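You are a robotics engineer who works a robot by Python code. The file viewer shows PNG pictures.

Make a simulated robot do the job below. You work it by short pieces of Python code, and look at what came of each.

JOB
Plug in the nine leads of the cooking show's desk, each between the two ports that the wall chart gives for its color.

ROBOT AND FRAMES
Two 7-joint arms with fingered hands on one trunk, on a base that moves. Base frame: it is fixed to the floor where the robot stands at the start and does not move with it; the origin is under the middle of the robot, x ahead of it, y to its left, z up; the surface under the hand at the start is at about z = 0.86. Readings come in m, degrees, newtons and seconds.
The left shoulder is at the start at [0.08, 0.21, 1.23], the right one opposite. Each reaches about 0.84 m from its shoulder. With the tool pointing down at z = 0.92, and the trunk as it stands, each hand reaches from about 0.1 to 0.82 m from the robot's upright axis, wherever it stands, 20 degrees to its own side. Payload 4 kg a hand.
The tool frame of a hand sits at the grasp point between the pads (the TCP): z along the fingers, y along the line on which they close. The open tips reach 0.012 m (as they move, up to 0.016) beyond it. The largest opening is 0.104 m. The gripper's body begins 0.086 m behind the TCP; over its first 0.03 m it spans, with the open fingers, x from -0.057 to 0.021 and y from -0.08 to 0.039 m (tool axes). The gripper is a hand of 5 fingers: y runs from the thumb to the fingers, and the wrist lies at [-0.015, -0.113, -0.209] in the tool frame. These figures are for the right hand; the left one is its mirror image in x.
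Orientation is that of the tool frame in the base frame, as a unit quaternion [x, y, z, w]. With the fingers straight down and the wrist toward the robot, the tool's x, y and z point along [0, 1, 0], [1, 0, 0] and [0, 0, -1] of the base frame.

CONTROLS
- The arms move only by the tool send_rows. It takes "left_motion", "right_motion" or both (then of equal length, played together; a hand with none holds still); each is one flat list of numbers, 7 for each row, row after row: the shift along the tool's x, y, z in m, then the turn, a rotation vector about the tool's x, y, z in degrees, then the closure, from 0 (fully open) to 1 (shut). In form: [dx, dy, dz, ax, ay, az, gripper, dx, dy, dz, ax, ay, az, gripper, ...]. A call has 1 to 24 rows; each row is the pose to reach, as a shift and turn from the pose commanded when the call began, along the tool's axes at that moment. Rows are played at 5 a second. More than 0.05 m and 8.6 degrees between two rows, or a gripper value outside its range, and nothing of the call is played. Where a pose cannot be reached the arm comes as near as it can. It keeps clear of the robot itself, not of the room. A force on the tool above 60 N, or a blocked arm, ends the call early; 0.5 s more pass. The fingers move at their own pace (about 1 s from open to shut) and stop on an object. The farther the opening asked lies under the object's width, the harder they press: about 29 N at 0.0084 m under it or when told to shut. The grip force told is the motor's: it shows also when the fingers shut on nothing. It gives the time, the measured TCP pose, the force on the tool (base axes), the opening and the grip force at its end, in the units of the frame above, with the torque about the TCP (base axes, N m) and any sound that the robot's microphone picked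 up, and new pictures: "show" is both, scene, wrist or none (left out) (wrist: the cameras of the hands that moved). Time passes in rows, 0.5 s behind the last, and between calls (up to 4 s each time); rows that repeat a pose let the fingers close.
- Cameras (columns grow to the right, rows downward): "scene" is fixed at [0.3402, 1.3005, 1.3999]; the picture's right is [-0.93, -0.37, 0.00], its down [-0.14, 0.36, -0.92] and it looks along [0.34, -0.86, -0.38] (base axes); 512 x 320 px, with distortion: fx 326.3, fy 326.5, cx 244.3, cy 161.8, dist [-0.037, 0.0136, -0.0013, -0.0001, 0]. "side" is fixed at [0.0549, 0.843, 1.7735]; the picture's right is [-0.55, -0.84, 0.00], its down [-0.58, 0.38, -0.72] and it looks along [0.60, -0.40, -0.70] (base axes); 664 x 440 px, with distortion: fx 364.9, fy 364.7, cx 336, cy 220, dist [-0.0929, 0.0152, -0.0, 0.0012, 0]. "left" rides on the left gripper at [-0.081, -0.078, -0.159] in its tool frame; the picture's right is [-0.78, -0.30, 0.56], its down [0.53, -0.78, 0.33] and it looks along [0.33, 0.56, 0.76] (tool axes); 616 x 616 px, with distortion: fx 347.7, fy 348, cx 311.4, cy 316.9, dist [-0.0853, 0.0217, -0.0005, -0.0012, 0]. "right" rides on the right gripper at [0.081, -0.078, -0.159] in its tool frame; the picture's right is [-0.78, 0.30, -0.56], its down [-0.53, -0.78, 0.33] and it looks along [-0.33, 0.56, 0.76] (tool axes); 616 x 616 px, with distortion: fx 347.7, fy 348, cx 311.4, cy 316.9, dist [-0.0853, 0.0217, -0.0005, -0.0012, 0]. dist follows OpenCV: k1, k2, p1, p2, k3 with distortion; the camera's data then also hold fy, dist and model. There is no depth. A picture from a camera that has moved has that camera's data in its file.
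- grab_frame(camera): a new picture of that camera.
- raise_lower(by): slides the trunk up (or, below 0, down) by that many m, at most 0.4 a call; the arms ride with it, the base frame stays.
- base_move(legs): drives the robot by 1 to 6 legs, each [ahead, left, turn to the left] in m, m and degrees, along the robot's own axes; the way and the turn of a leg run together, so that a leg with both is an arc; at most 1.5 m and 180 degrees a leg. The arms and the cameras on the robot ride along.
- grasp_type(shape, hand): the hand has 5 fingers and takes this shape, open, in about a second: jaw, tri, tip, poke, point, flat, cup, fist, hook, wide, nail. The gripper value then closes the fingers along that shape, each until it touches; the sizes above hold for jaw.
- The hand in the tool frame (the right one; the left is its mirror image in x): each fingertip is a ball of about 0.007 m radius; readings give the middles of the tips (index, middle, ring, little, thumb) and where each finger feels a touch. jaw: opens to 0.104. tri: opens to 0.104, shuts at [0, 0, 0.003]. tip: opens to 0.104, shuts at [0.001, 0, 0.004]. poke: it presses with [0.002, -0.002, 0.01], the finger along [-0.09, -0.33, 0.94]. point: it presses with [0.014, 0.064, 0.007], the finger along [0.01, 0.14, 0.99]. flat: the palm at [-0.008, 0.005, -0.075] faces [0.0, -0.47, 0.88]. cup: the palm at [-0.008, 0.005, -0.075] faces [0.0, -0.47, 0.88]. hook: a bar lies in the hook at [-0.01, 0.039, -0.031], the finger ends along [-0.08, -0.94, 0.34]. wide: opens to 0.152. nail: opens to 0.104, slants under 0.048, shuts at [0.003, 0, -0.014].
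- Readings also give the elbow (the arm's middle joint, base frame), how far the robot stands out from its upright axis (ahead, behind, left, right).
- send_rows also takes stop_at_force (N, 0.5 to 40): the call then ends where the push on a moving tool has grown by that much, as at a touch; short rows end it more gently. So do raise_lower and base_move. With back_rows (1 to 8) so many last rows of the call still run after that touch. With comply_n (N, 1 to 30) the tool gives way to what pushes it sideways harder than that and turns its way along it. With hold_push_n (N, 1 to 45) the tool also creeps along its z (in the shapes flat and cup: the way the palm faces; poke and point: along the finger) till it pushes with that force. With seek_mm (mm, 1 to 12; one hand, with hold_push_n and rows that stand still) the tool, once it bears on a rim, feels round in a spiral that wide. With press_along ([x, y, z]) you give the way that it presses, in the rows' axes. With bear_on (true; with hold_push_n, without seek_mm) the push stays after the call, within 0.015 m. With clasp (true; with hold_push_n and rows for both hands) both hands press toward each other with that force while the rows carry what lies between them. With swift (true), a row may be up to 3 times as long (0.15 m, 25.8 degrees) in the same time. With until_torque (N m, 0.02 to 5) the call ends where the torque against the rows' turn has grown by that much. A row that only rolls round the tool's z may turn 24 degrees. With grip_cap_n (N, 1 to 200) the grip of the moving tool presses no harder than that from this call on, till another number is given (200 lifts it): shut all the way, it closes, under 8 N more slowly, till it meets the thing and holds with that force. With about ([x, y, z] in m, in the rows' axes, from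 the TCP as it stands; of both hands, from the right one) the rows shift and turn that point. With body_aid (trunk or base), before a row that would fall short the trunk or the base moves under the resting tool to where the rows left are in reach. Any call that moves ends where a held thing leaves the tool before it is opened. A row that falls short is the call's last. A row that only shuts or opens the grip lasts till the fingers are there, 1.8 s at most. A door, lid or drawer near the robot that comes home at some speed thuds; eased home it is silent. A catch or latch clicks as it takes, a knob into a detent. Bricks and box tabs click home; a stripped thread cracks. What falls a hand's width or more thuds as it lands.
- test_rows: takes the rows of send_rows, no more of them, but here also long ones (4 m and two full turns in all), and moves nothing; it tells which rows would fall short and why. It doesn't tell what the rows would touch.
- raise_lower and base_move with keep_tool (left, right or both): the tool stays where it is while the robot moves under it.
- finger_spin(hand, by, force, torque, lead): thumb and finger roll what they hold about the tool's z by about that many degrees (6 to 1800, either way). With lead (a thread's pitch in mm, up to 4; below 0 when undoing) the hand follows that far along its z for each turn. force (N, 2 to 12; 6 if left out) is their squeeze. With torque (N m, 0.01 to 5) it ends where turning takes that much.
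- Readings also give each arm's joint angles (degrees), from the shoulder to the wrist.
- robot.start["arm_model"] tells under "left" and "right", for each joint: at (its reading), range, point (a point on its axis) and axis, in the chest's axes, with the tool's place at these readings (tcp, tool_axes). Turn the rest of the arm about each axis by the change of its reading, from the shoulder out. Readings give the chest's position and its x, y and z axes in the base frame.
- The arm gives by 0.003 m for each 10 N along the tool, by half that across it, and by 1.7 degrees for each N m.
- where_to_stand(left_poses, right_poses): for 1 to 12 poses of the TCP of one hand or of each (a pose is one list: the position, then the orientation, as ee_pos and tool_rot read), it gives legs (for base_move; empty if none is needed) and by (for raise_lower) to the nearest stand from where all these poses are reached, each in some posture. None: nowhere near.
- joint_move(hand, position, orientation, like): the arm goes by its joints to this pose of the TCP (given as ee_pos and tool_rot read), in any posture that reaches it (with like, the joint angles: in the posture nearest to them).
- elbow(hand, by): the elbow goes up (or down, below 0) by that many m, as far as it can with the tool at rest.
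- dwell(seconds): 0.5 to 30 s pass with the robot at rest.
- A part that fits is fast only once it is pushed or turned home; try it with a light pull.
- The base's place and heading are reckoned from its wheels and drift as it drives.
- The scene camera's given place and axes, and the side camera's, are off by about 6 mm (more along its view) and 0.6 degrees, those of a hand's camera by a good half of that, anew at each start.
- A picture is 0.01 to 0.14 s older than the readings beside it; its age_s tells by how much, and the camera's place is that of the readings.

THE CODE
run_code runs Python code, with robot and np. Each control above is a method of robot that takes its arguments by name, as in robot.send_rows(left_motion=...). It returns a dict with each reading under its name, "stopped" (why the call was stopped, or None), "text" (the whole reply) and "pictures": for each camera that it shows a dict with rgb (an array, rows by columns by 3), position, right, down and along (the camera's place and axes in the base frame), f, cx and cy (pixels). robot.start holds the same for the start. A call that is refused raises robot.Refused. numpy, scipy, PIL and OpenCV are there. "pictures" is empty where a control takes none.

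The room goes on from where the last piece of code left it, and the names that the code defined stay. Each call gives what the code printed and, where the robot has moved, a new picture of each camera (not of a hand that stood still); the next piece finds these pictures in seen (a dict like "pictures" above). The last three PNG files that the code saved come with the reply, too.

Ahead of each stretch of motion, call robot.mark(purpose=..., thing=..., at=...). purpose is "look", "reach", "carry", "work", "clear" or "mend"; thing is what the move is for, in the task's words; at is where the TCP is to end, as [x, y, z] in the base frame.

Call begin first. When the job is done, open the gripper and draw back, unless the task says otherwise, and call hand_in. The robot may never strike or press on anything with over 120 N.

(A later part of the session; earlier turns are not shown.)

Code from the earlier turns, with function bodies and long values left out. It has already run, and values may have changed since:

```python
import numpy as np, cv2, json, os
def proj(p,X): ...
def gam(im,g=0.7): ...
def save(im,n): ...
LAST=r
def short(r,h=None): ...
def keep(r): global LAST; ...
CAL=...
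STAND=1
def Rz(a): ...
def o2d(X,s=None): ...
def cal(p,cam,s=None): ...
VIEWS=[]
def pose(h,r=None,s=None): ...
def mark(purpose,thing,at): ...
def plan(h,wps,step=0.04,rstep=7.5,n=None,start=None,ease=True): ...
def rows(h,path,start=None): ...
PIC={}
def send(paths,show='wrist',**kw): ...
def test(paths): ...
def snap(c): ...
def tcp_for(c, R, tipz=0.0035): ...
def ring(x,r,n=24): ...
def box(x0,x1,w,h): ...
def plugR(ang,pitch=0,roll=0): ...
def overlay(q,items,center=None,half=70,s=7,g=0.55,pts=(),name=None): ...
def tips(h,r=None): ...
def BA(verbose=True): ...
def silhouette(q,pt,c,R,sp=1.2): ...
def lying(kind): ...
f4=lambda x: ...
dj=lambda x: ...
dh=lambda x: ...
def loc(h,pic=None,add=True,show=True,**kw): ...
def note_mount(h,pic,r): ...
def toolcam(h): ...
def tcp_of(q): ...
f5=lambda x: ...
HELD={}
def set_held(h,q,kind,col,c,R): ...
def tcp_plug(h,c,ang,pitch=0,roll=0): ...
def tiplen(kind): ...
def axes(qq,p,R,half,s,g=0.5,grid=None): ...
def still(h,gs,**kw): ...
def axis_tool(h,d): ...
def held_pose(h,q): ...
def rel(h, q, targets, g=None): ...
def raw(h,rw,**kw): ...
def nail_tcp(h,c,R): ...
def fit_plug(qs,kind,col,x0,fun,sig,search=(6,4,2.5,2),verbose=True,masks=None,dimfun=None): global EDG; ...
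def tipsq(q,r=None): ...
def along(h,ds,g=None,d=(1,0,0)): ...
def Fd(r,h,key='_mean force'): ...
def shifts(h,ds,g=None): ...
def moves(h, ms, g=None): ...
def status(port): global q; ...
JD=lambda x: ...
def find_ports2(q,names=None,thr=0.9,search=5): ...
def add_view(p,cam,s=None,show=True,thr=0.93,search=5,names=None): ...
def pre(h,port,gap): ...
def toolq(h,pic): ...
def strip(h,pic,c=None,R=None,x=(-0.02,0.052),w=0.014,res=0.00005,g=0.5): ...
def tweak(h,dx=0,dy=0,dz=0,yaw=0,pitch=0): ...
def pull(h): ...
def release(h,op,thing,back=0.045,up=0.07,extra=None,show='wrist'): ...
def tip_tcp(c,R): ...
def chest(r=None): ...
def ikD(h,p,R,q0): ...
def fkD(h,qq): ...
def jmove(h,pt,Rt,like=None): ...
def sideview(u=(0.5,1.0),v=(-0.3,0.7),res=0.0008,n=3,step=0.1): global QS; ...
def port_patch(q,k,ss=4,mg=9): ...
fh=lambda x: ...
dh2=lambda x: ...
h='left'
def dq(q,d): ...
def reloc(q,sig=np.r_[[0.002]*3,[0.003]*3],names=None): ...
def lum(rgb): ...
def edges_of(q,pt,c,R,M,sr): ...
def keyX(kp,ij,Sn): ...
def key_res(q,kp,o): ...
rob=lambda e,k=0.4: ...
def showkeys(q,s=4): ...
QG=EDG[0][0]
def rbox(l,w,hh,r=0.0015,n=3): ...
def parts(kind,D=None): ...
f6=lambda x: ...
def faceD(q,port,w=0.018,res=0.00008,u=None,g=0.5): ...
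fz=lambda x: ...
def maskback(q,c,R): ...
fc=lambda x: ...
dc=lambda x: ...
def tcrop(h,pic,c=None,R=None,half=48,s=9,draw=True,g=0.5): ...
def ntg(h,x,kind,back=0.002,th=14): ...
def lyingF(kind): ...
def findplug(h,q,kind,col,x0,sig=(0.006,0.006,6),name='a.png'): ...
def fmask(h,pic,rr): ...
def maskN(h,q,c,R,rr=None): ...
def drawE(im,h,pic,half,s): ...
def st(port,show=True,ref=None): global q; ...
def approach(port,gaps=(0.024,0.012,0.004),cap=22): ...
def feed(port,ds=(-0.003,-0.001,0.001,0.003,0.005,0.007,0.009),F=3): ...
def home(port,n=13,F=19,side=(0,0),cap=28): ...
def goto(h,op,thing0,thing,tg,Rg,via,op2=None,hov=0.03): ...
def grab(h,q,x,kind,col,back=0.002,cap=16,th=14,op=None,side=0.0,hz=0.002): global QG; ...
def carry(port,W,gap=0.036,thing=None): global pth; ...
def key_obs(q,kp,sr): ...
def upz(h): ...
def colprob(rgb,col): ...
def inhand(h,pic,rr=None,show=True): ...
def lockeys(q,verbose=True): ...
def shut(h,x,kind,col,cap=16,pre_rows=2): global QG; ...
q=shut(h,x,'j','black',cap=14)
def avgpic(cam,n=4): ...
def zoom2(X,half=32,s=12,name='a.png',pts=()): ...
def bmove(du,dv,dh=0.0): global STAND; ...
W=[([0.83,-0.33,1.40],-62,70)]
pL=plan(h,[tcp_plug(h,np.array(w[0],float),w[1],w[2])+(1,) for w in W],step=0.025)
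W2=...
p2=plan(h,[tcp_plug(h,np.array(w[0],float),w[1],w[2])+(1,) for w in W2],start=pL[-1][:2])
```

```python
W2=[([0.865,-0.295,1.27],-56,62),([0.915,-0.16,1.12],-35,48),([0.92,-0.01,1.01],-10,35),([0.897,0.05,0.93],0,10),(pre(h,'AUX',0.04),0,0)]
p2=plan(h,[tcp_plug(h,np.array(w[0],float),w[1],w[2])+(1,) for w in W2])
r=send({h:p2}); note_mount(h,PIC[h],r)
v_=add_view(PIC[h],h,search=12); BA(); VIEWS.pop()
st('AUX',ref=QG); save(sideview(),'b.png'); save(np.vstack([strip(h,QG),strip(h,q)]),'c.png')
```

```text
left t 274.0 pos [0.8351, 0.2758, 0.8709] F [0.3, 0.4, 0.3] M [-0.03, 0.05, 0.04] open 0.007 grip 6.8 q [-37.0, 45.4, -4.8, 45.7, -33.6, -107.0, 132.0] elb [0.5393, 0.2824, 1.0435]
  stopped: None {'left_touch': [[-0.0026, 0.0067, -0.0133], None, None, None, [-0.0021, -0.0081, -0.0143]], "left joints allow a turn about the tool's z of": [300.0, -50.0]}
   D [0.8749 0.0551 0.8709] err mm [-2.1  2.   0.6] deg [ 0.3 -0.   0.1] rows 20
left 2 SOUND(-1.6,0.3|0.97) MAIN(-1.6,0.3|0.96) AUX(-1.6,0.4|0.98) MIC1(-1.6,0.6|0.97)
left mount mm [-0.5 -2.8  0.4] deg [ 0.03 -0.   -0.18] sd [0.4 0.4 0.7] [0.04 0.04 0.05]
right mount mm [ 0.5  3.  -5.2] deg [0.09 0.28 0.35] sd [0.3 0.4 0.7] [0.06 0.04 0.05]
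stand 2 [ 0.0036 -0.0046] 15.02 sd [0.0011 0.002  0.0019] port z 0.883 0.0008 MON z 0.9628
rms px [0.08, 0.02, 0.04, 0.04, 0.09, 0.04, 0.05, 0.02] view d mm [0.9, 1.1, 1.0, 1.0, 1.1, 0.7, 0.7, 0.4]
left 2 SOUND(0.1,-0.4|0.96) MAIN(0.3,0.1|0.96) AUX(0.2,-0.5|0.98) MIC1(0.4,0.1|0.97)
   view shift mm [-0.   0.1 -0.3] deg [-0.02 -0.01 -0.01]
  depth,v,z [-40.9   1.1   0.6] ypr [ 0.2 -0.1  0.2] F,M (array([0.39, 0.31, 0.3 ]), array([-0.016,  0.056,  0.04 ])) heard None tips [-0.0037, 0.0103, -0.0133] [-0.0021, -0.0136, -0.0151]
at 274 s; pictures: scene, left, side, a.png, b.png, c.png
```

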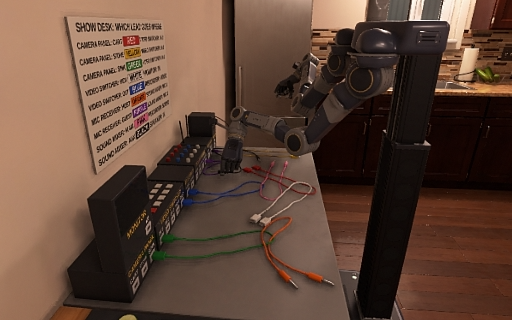

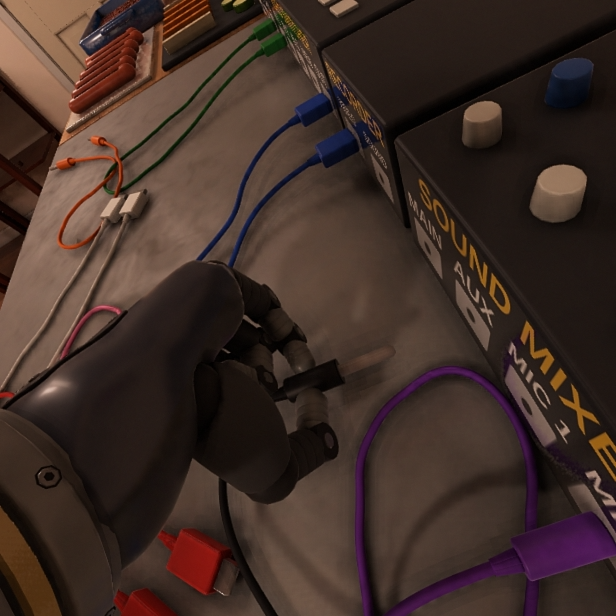

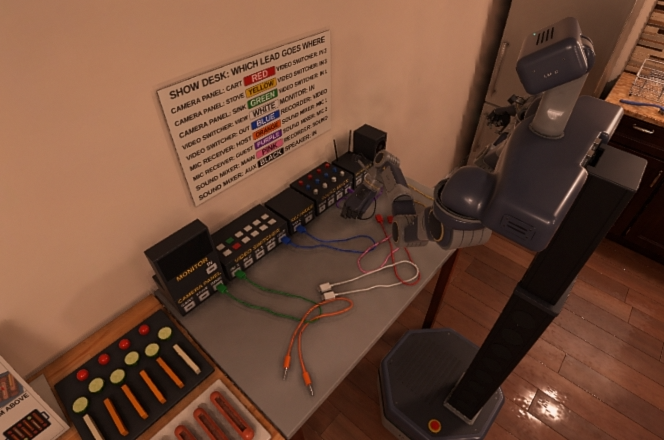

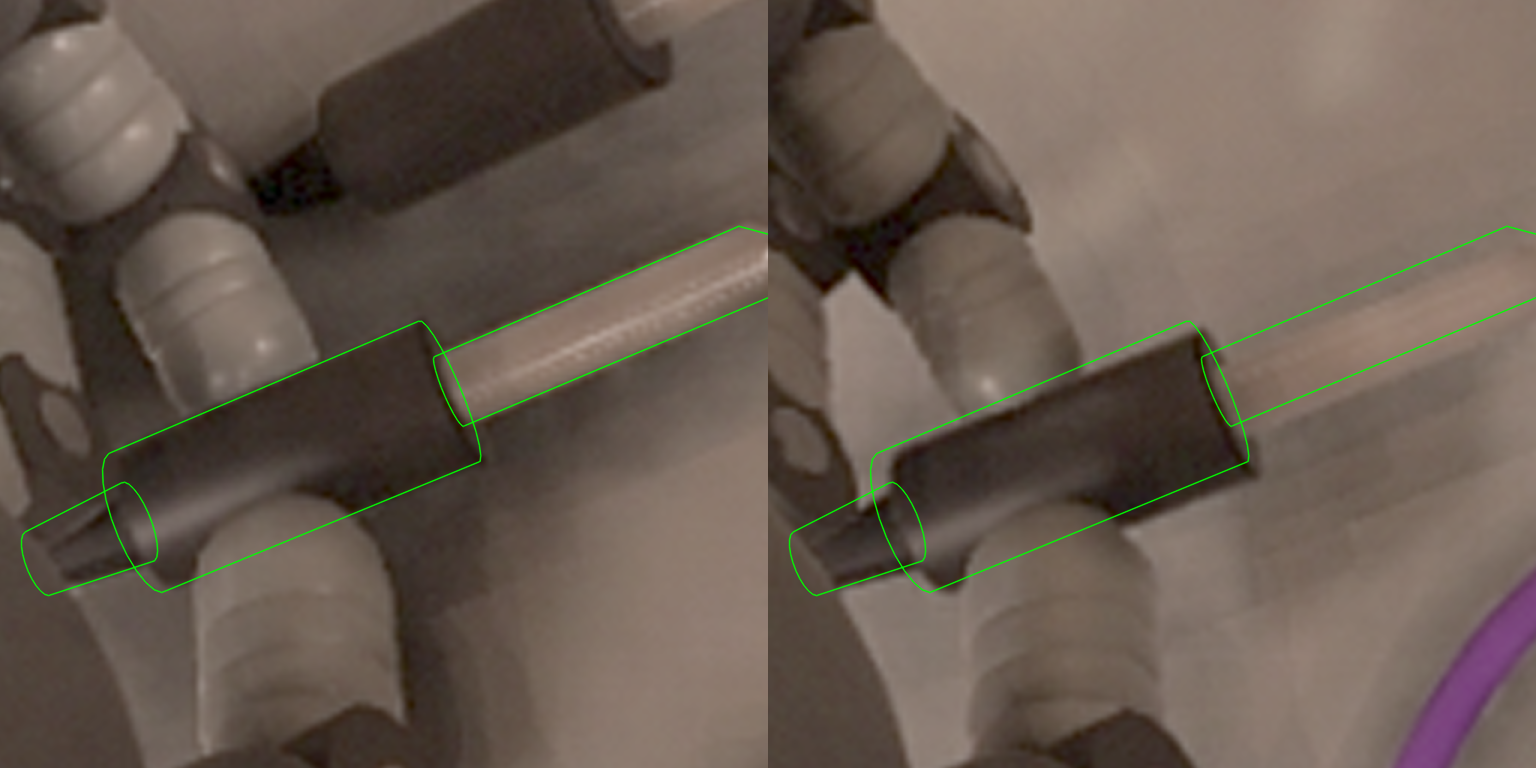

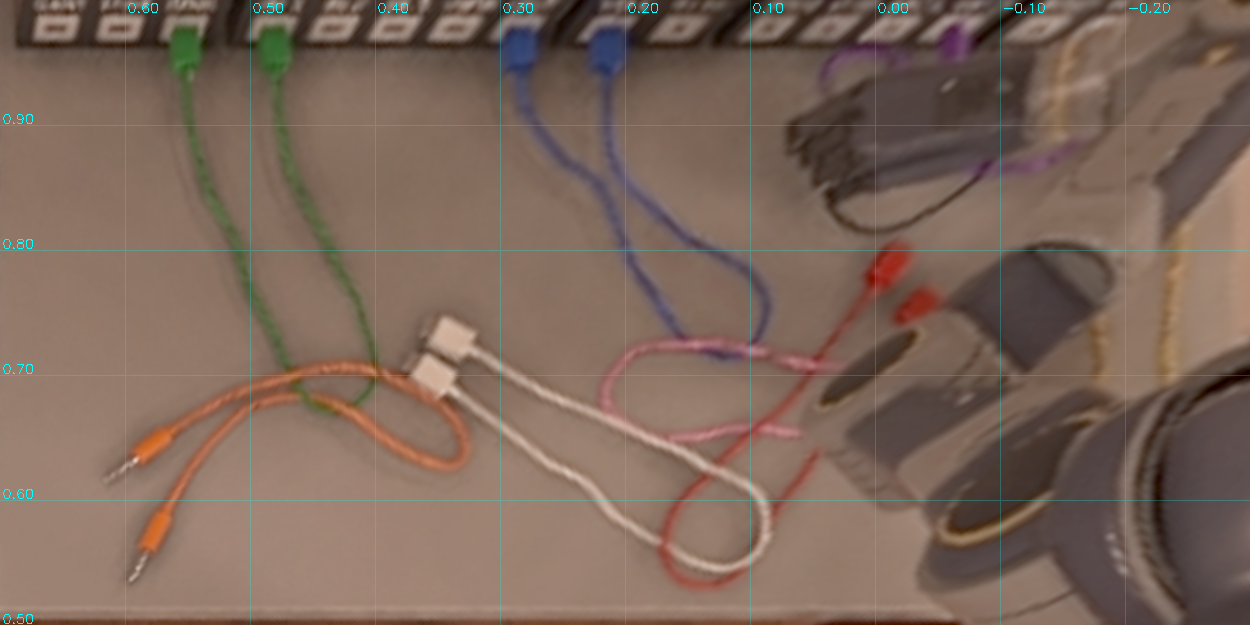

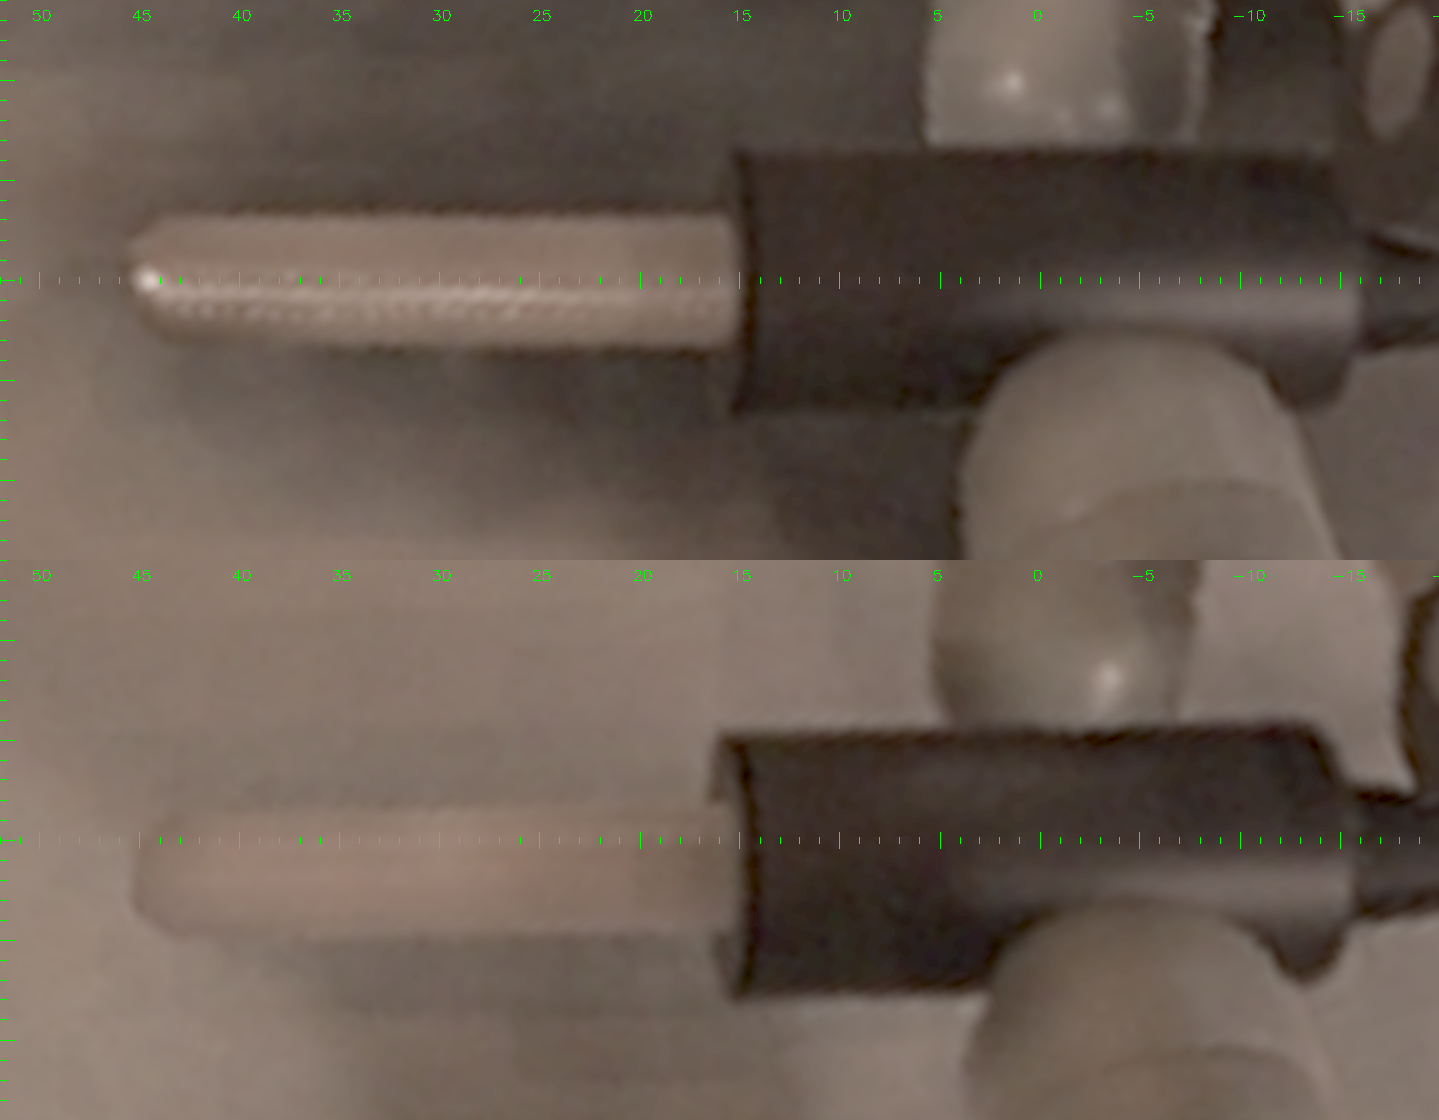

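```python
tweak(h,dy=-0.0008,dz=-0.0006,yaw=-1.3)
c,Rp=held_pose(h,q); qc=avgpic('scene',6)
im=overlay(qc,[('j',c,Rp)],center=c+[0.01,0,0],half=22,s=18,g=0.5,pts=[(CAL['port'][k],0.001) for k in ('MAIN','AUX','SOUND')]); im2=overlay(qc,[],center=c+[0.01,0,0],half=22,s=18,g=0.5)
save(np.hstack([im,im2]),'a.png'); save(strip(h,q),'b.png')
```

```text
crop origin 196 150 scale 18
crop origin 196 150 scale 18
at 274 s; pictures: a.png, b.png
```

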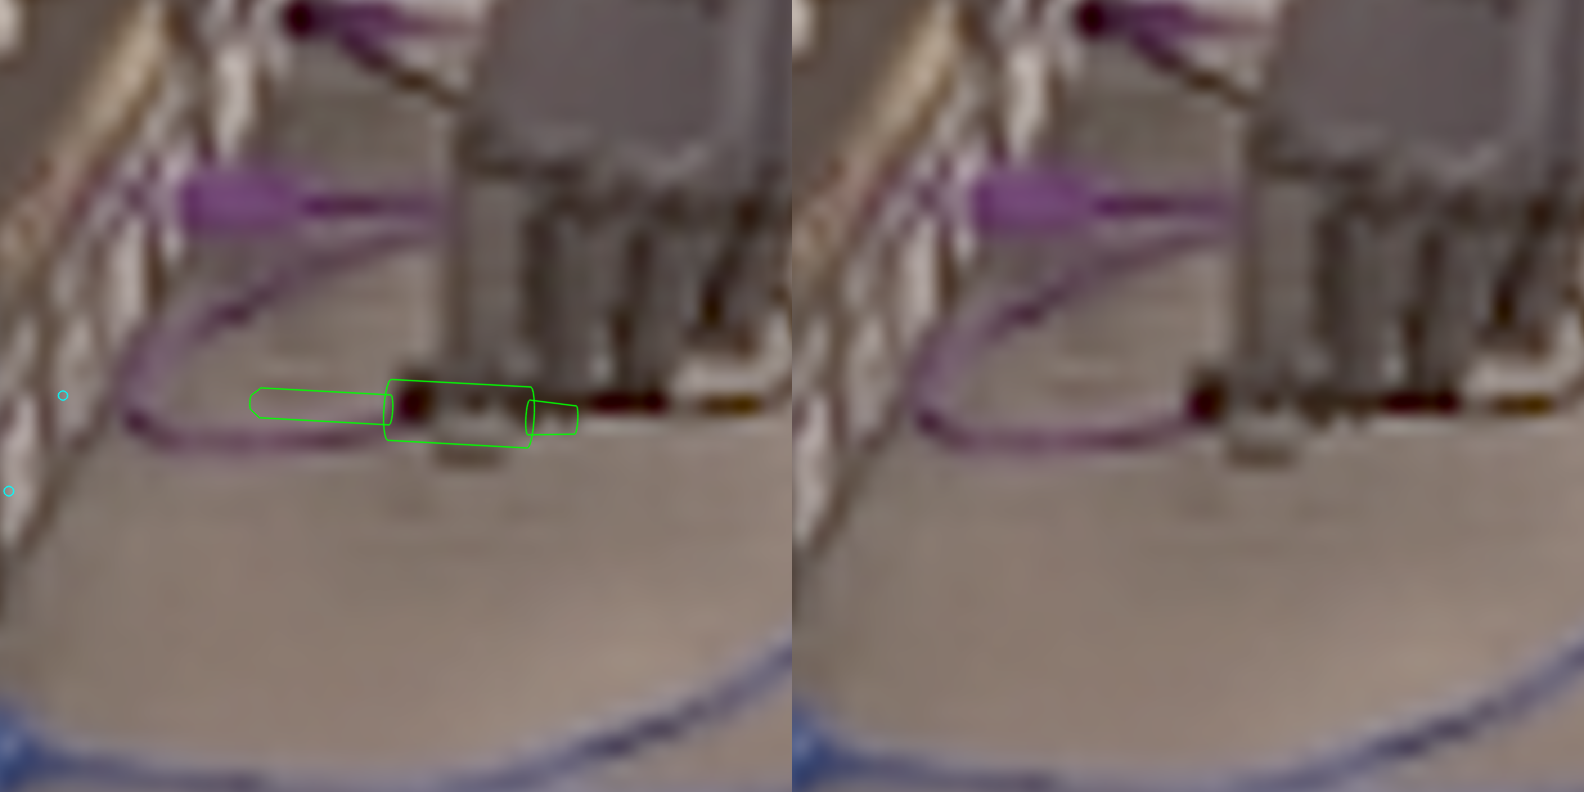

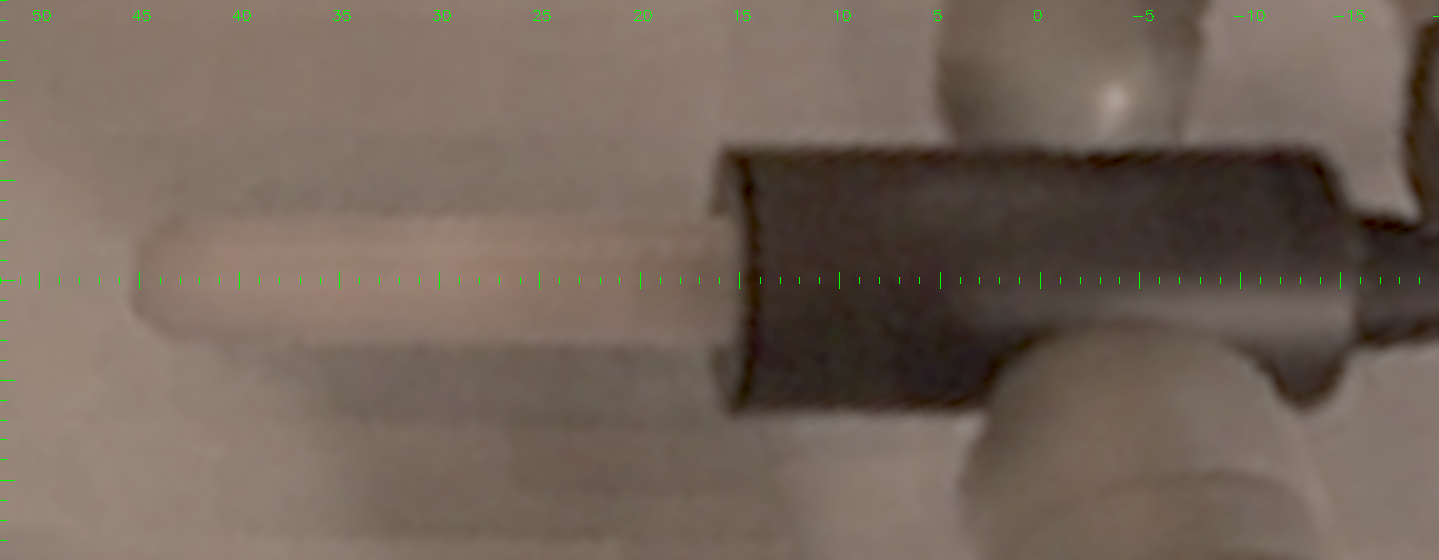

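```python
ZOFF=0.0001
def jack_in(port,gaps=(0.028,0.016,0.008,0.003,-0.002,-0.007,-0.012,-0.016),cap=22):
    T=[tcp_plug(h,pre(h,port,gp),0) for gp in gaps]
    mark('work','%s lead, plug into %s'%(HELD[h]['col'],port),tcp_plug(h,pre(h,port,-0.03),0)[0])
    r=raw(h,rel(h,q,T),stop_at_force=4,grip_cap_n=cap); st(port); save(strip(h,q),'b.png'); return r
r=jack_in('AUX')
```

```text
left t 276.5 pos [0.8756, 0.2857, 0.8712] F [0.1, -0.4, -0.2] M [0.03, 0.0, -0.01] open 0.0065 grip 14.5 q [-34.9, 54.8, -3.9, 29.7, -33.0, -100.2, 133.8] elb [0.571, 0.2734, 1.0812]
  stopped: stopped in row 7 (left hand): the force on the tool changed by as much as was asked; the commanded pose now lies on the row's line, as far along as the tool got {'left_touch': [[-0.0029, 0.0065, -0.0126], None, None, None, [-0.0023, -0.0087, -0.0138]], "left joints allow a turn about the tool's z of": [250.0, -20.0], 'stopped in row 7 (left hand)': "the force on the tool changed by as much as was asked; the commanded pose now lies on the row's line, as far along as the tool got"}
   D [0.9175 0.0543 0.8712] F desk [-0.  -0.4 -0.2]
left 2 
   view shift mm [0. 0. 0.] deg [0. 0. 0.]
  depth,v,z [-0.   0.  -1.4] ypr [-0.4  0.4 -0.1] F,M (array([-0.01, -0.41, -0.2 ]), array([ 0.029, -0.008, -0.01 ])) heard None tips [-0.0031, 0.009, -0.0122] [-0.0019, -0.0126, -0.0157]
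at 277 s; pictures: scene, left, side, a.png, b.png
```

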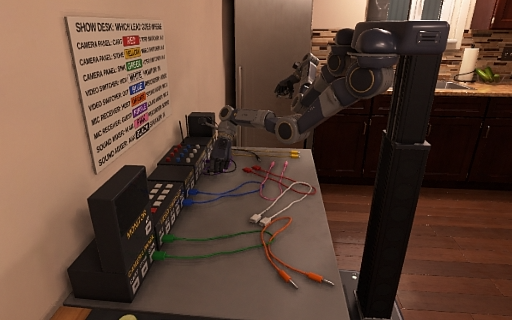

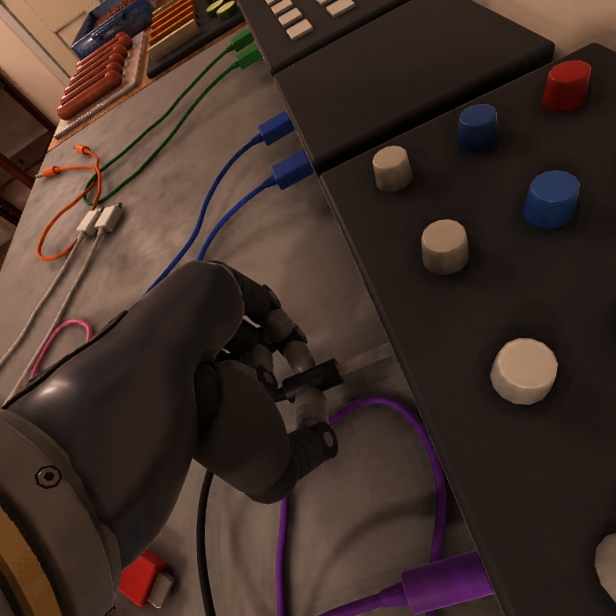

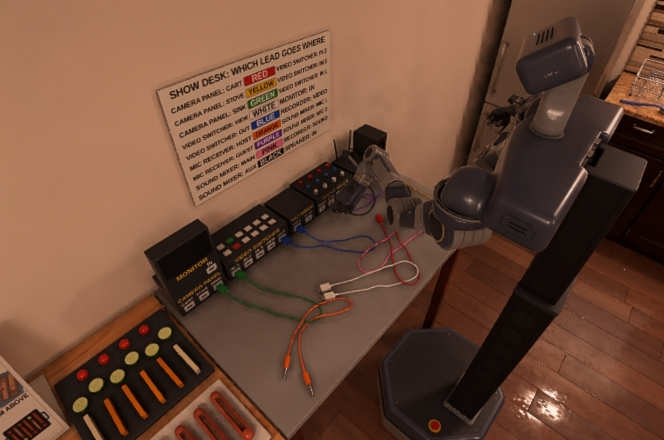

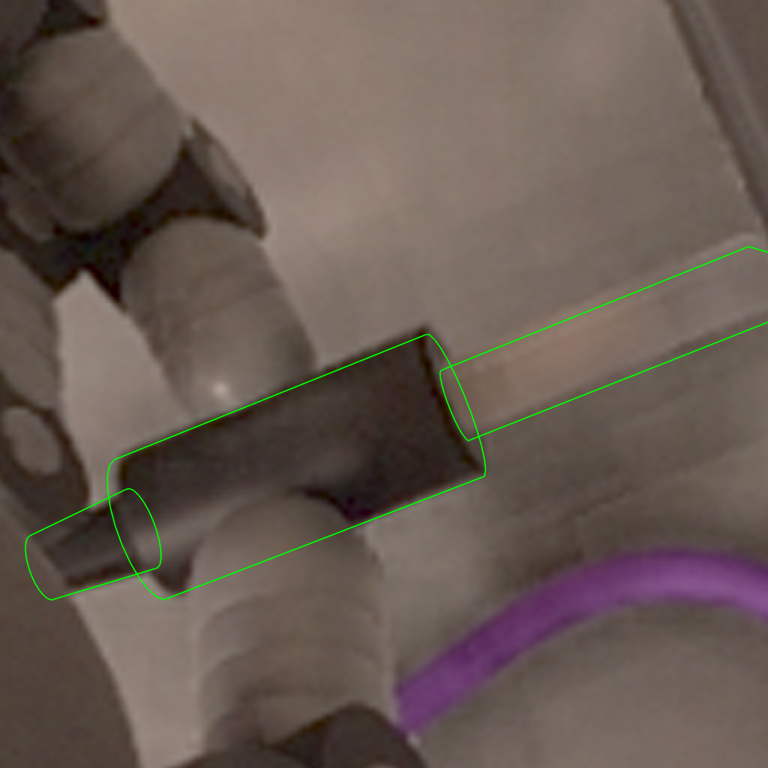

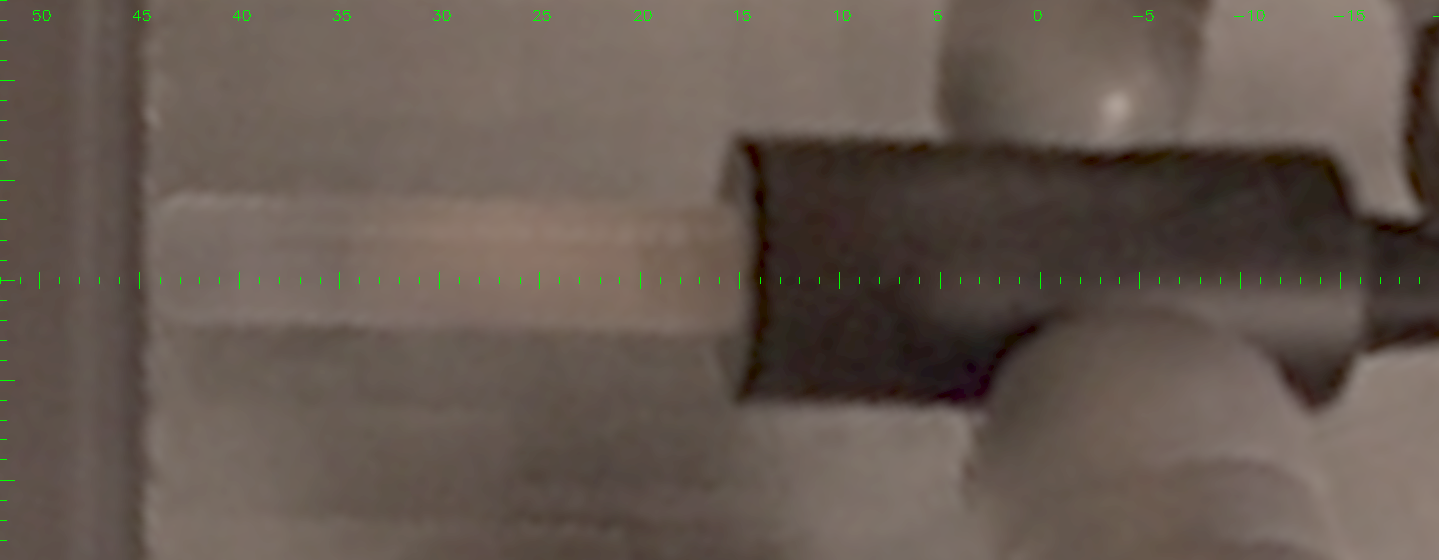

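```python
print(robot.test_rows(left_motion=shifts(h,[[0.012,0,0.0015],[0.025,0,0.0015],[0.038,0,0.0015]]))['text'])
p_,R_=pose(h)
for d in (0,0.02,0.034): print(ikD(h,p_+[d,0,0],R_,LAST['left_joint angles']))
print(LAST['trunk travel left (down, up)'])
```

```text
every row is in reach
left fingertips at the last pose, as now bent (base frame): [[0.91, 0.304, 0.886], [0.893, 0.286, 0.928], [0.876, 0.277, 0.931], [0.864, 0.273, 0.933], [0.915, 0.282, 0.889]]
(array([-43.389 ,  56.4212,  29.5845,  29.6501, -62.0879, -94.4299, 128.5446]), np.float64(6.040703155912925e-16), np.float64(20.5701207027019))
(array([-37.5463,  60.9863,  18.0668,  19.1254, -52.9763, -92.9705, 132.7282]), np.float64(2.2498751420050035e-15), np.float64(17.125436002715496))
(array([-34.0417,  66.5804,   6.2996,   7.8682, -42.4988, -89.9483, 136.851 ]), np.float64(2.3783299118091948e-11), np.float64(5.8681529599422575))
[-0.645, 0.195]
at 277 s; pictures: scene, side
```

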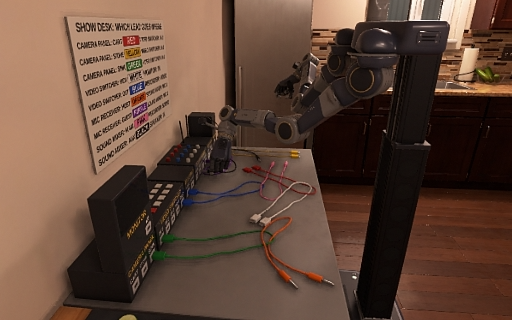

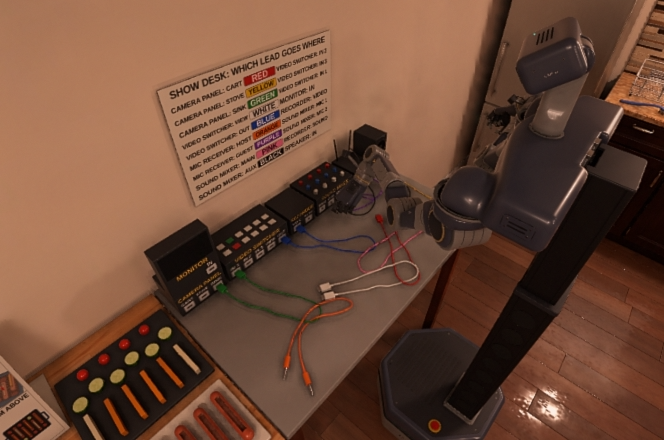

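```python
mark('mend','black lead, first plug: line up with AUX again',pose(h)[0]+[-0.02,0,0.0015])
r=raw(h,shifts(h,[[-0.009,0,0.001],[-0.02,0,0.0015]]))
r=keep(robot.raise_lower(by=-0.045,keep_tool='left')); short(r,h); snap(h)
st('AUX'); save(strip(h,q),'b.png'); QA2=q
```

```text
left t 277.3 pos [0.8553, 0.2802, 0.8733] F [-0.6, -0.4, 0.0] M [0.02, 0.03, 0.0] open 0.0061 grip 10.1 q [-35.9, 50.2, -4.1, 38.0, -33.2, -104.2, 132.8] elb [0.5546, 0.2771, 1.061]
  stopped: None {'left_touch': [[-0.0031, 0.0064, -0.0129], None, None, None, [-0.0015, -0.0075, -0.014]], "left joints allow a turn about the tool's z of": [280.0, -40.0]}
   D [0.8964 0.0543 0.8733] F desk [-0.7 -0.2  0. ]
left t 278.6 pos [0.8556, 0.2803, 0.8738] F [0.3, -0.2, -0.8] M [0.01, -0.01, 0.02] open 0.0061 grip 9.8 q [-35.5, 51.5, -4.8, 44.5, -34.0, -110.6, 128.3] elb [0.5611, 0.2758, 1.022]
  stopped: None {'left_touch': [[-0.003, 0.0064, -0.0137], None, None, None, [-0.0017, -0.0079, -0.0146]]}
left 2 MIC1(1.3,0.5|0.95)
   view shift mm [-0.4  0.3  0. ] deg [ 0.   -0.01  0.  ]
  depth,v,z [-19.6  -0.6   2.8] ypr [-0.3  0.3 -0. ] F,M (array([ 0.24, -0.27, -0.8 ]), array([ 0.007, -0.012,  0.02 ])) heard None tips [-0.0024, 0.0093, -0.0129] [-0.0019, -0.0126, -0.0157]
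at 279 s; pictures: scene, right, left, side, a.png, b.png
```

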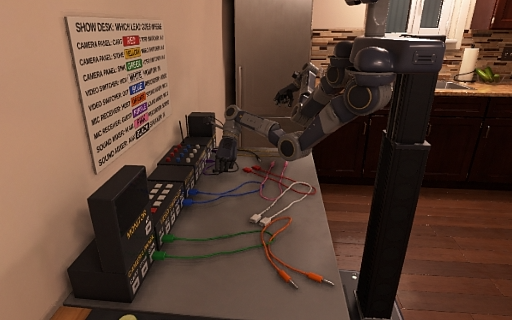

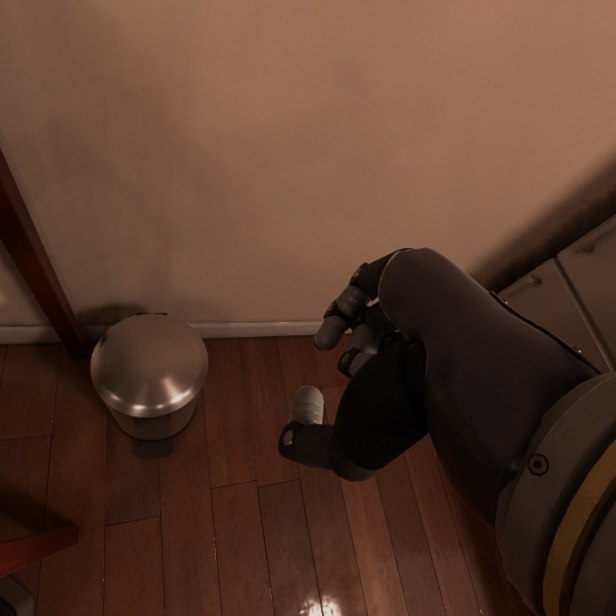

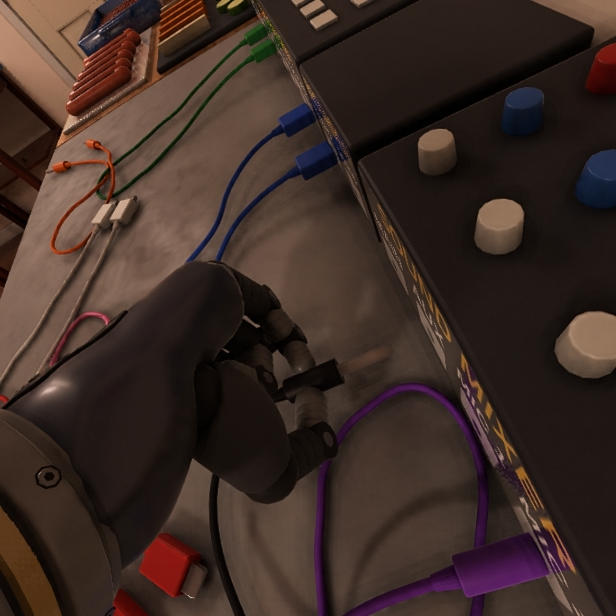

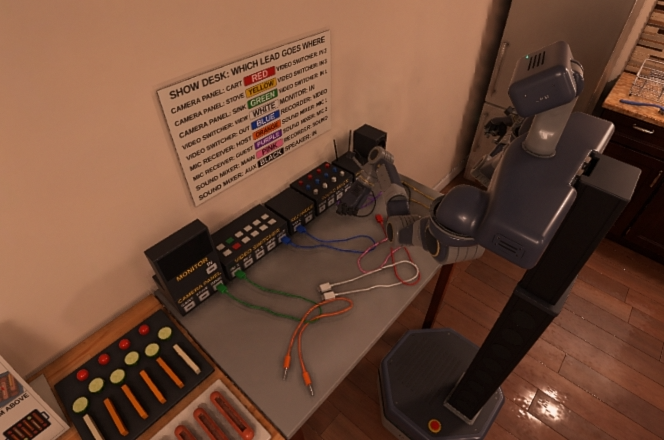

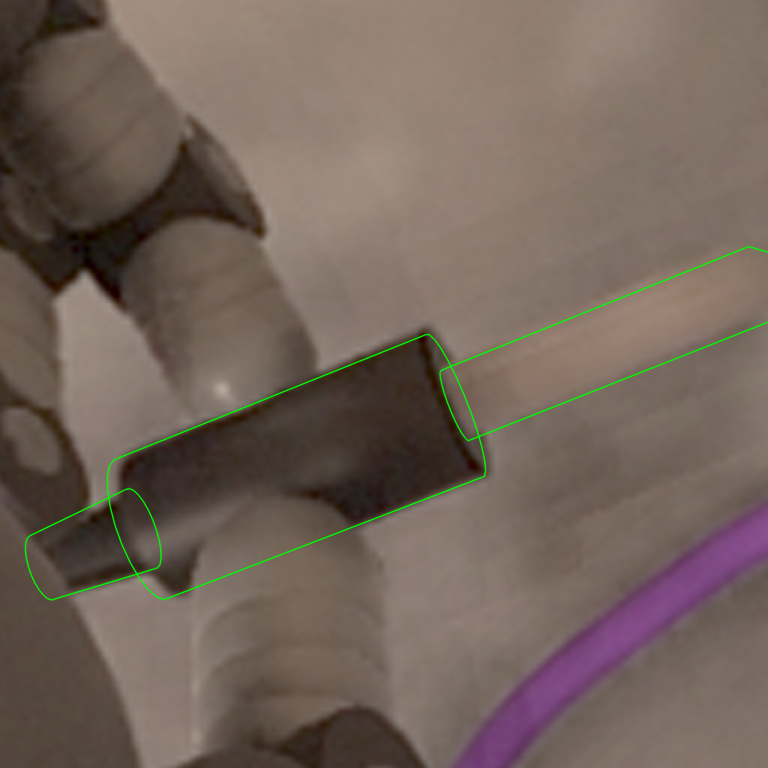

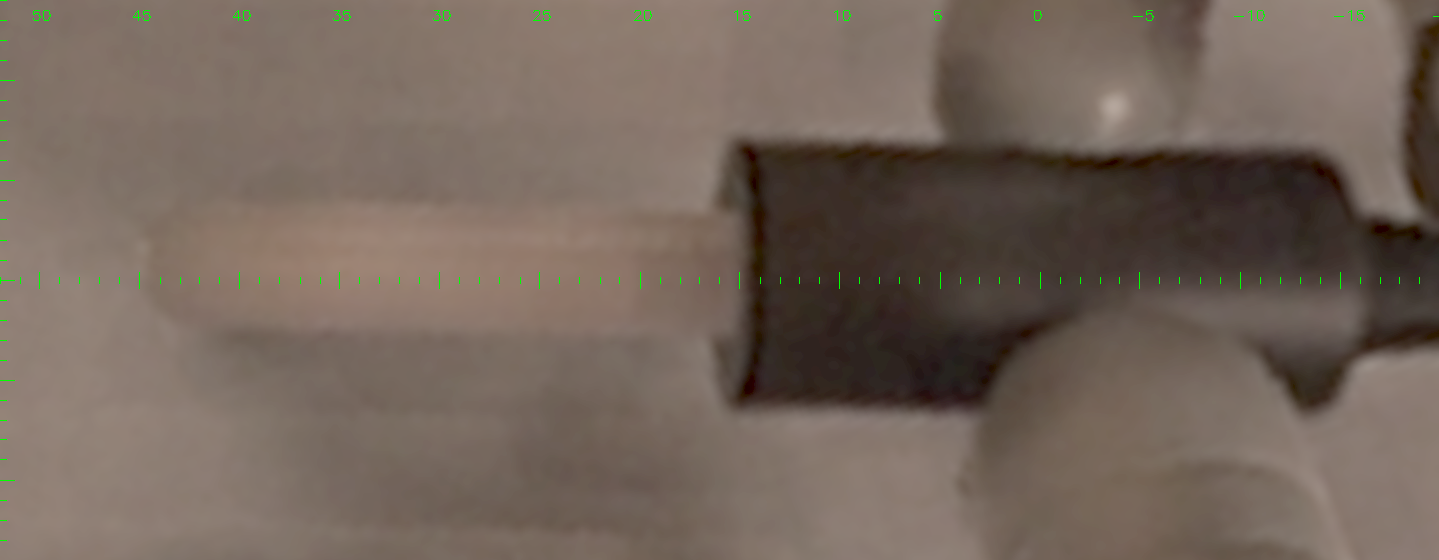

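```python
import inspect
save(strip(h,q),'b.png'); save(gam(PIC['left']['rgb'],0.6),'a.png')
```

```text
(q, items, center=None, half=70, s=7, g=0.55, pts=(), name=None)
at 279 s; pictures: b.png, a.png
```

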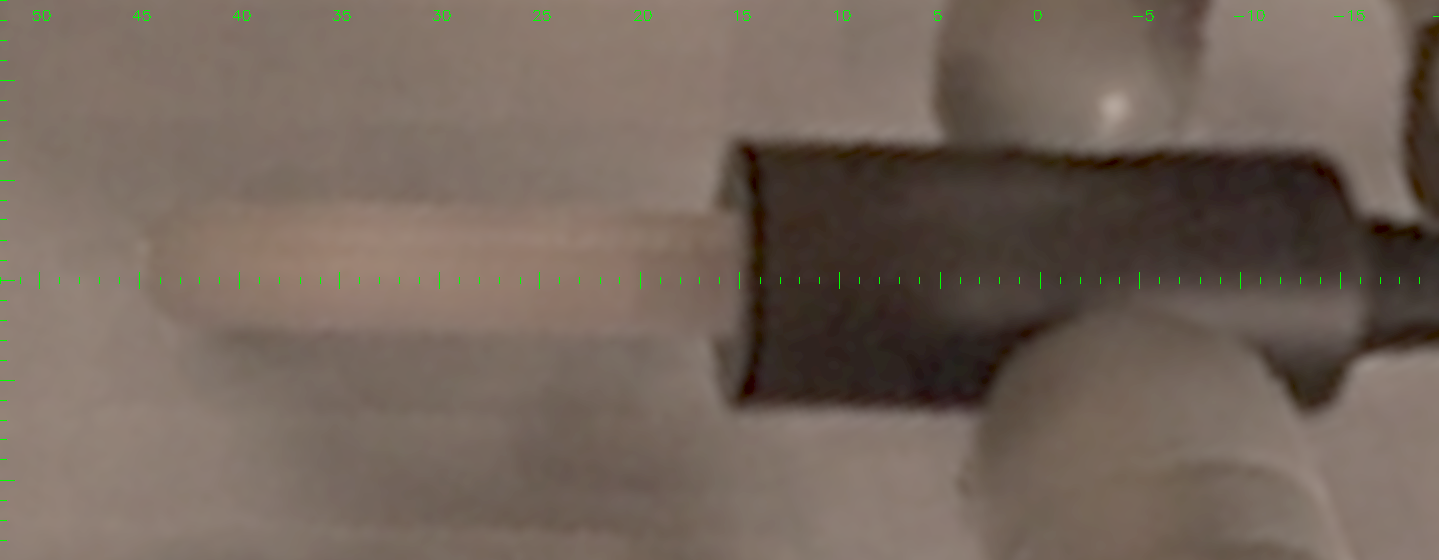

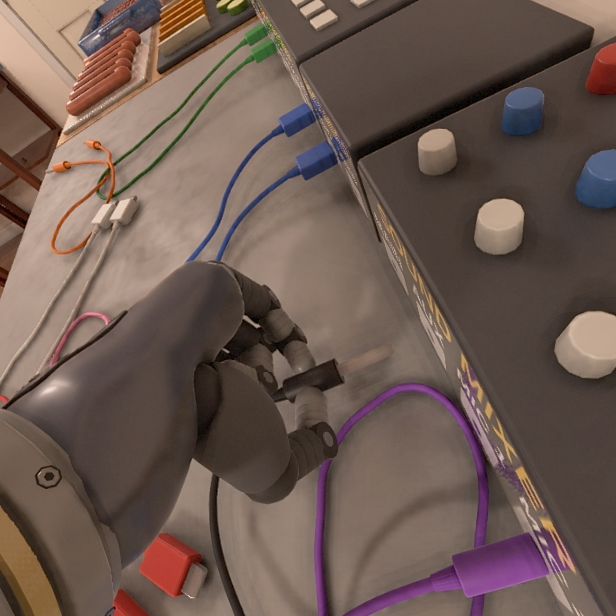

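```python
tweak(h,dx=-0.0006,yaw=0.35,pitch=1.0)
p,R=pose(h); print(p)
dz=0.8720-p[2]
mark('work','black lead, plug into AUX',p+[0.05,0,dz])
r=raw(h,shifts(h,[[0.008,0.0002,dz*0.8],[0.015,0.0003,dz],[0.020,0.0003,dz],[0.025,0.0003,dz],[0.030,0.0003,dz],[0.035,0.0003,dz]]),stop_at_force=4,grip_cap_n=22)
st('AUX'); save(strip(h,q),'b.png')
```

```text
[0.8967 0.0543 0.8738]
left t 280.9 pos [0.8869, 0.2886, 0.8723] F [-1.7, -1.0, 0.2] M [0.0, -0.06, -0.01] open 0.006 grip 13.7 q [-34.0, 58.0, -4.2, 32.4, -33.5, -104.7, 129.7] elb [0.5817, 0.2729, 1.0472]
  stopped: stopped in row 6 (left hand): the force on the tool changed by as much as was asked; the commanded pose now lies on the row's line, as far along as the tool got {'left_touch': [[-0.0015, 0.006, -0.0115], None, None, None, [-0.0016, -0.0077, -0.0129]], "left joints allow a turn about the tool's z of": [250.0, -20.0], 'stopped in row 6 (left hand)': "the force on the tool changed by as much as was asked; the commanded pose now lies on the row's line, as far along as the tool got"}
   D [0.9291 0.0542 0.8723] F desk [-1.9 -0.5  0.2]
left 2 
   view shift mm [0. 0. 0.] deg [0. 0. 0.]
   keys n 205 med 0.09 shift mm [-0.1  0.   0.3] [ 0.02 -0.01 -0.01] size [-0.15  0.07]
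  depth,v,z [11.5 -0.2  0.4] ypr [ 0.2 -0.7 -0.1] F,M (array([-1.9 , -0.53,  0.2 ]), array([-0.016, -0.058, -0.01 ])) heard None tips [-0.0028, 0.0091, -0.0129] [-0.001, -0.0132, -0.0166]
at 281 s; pictures: scene, left, side, a.png, b.png
```

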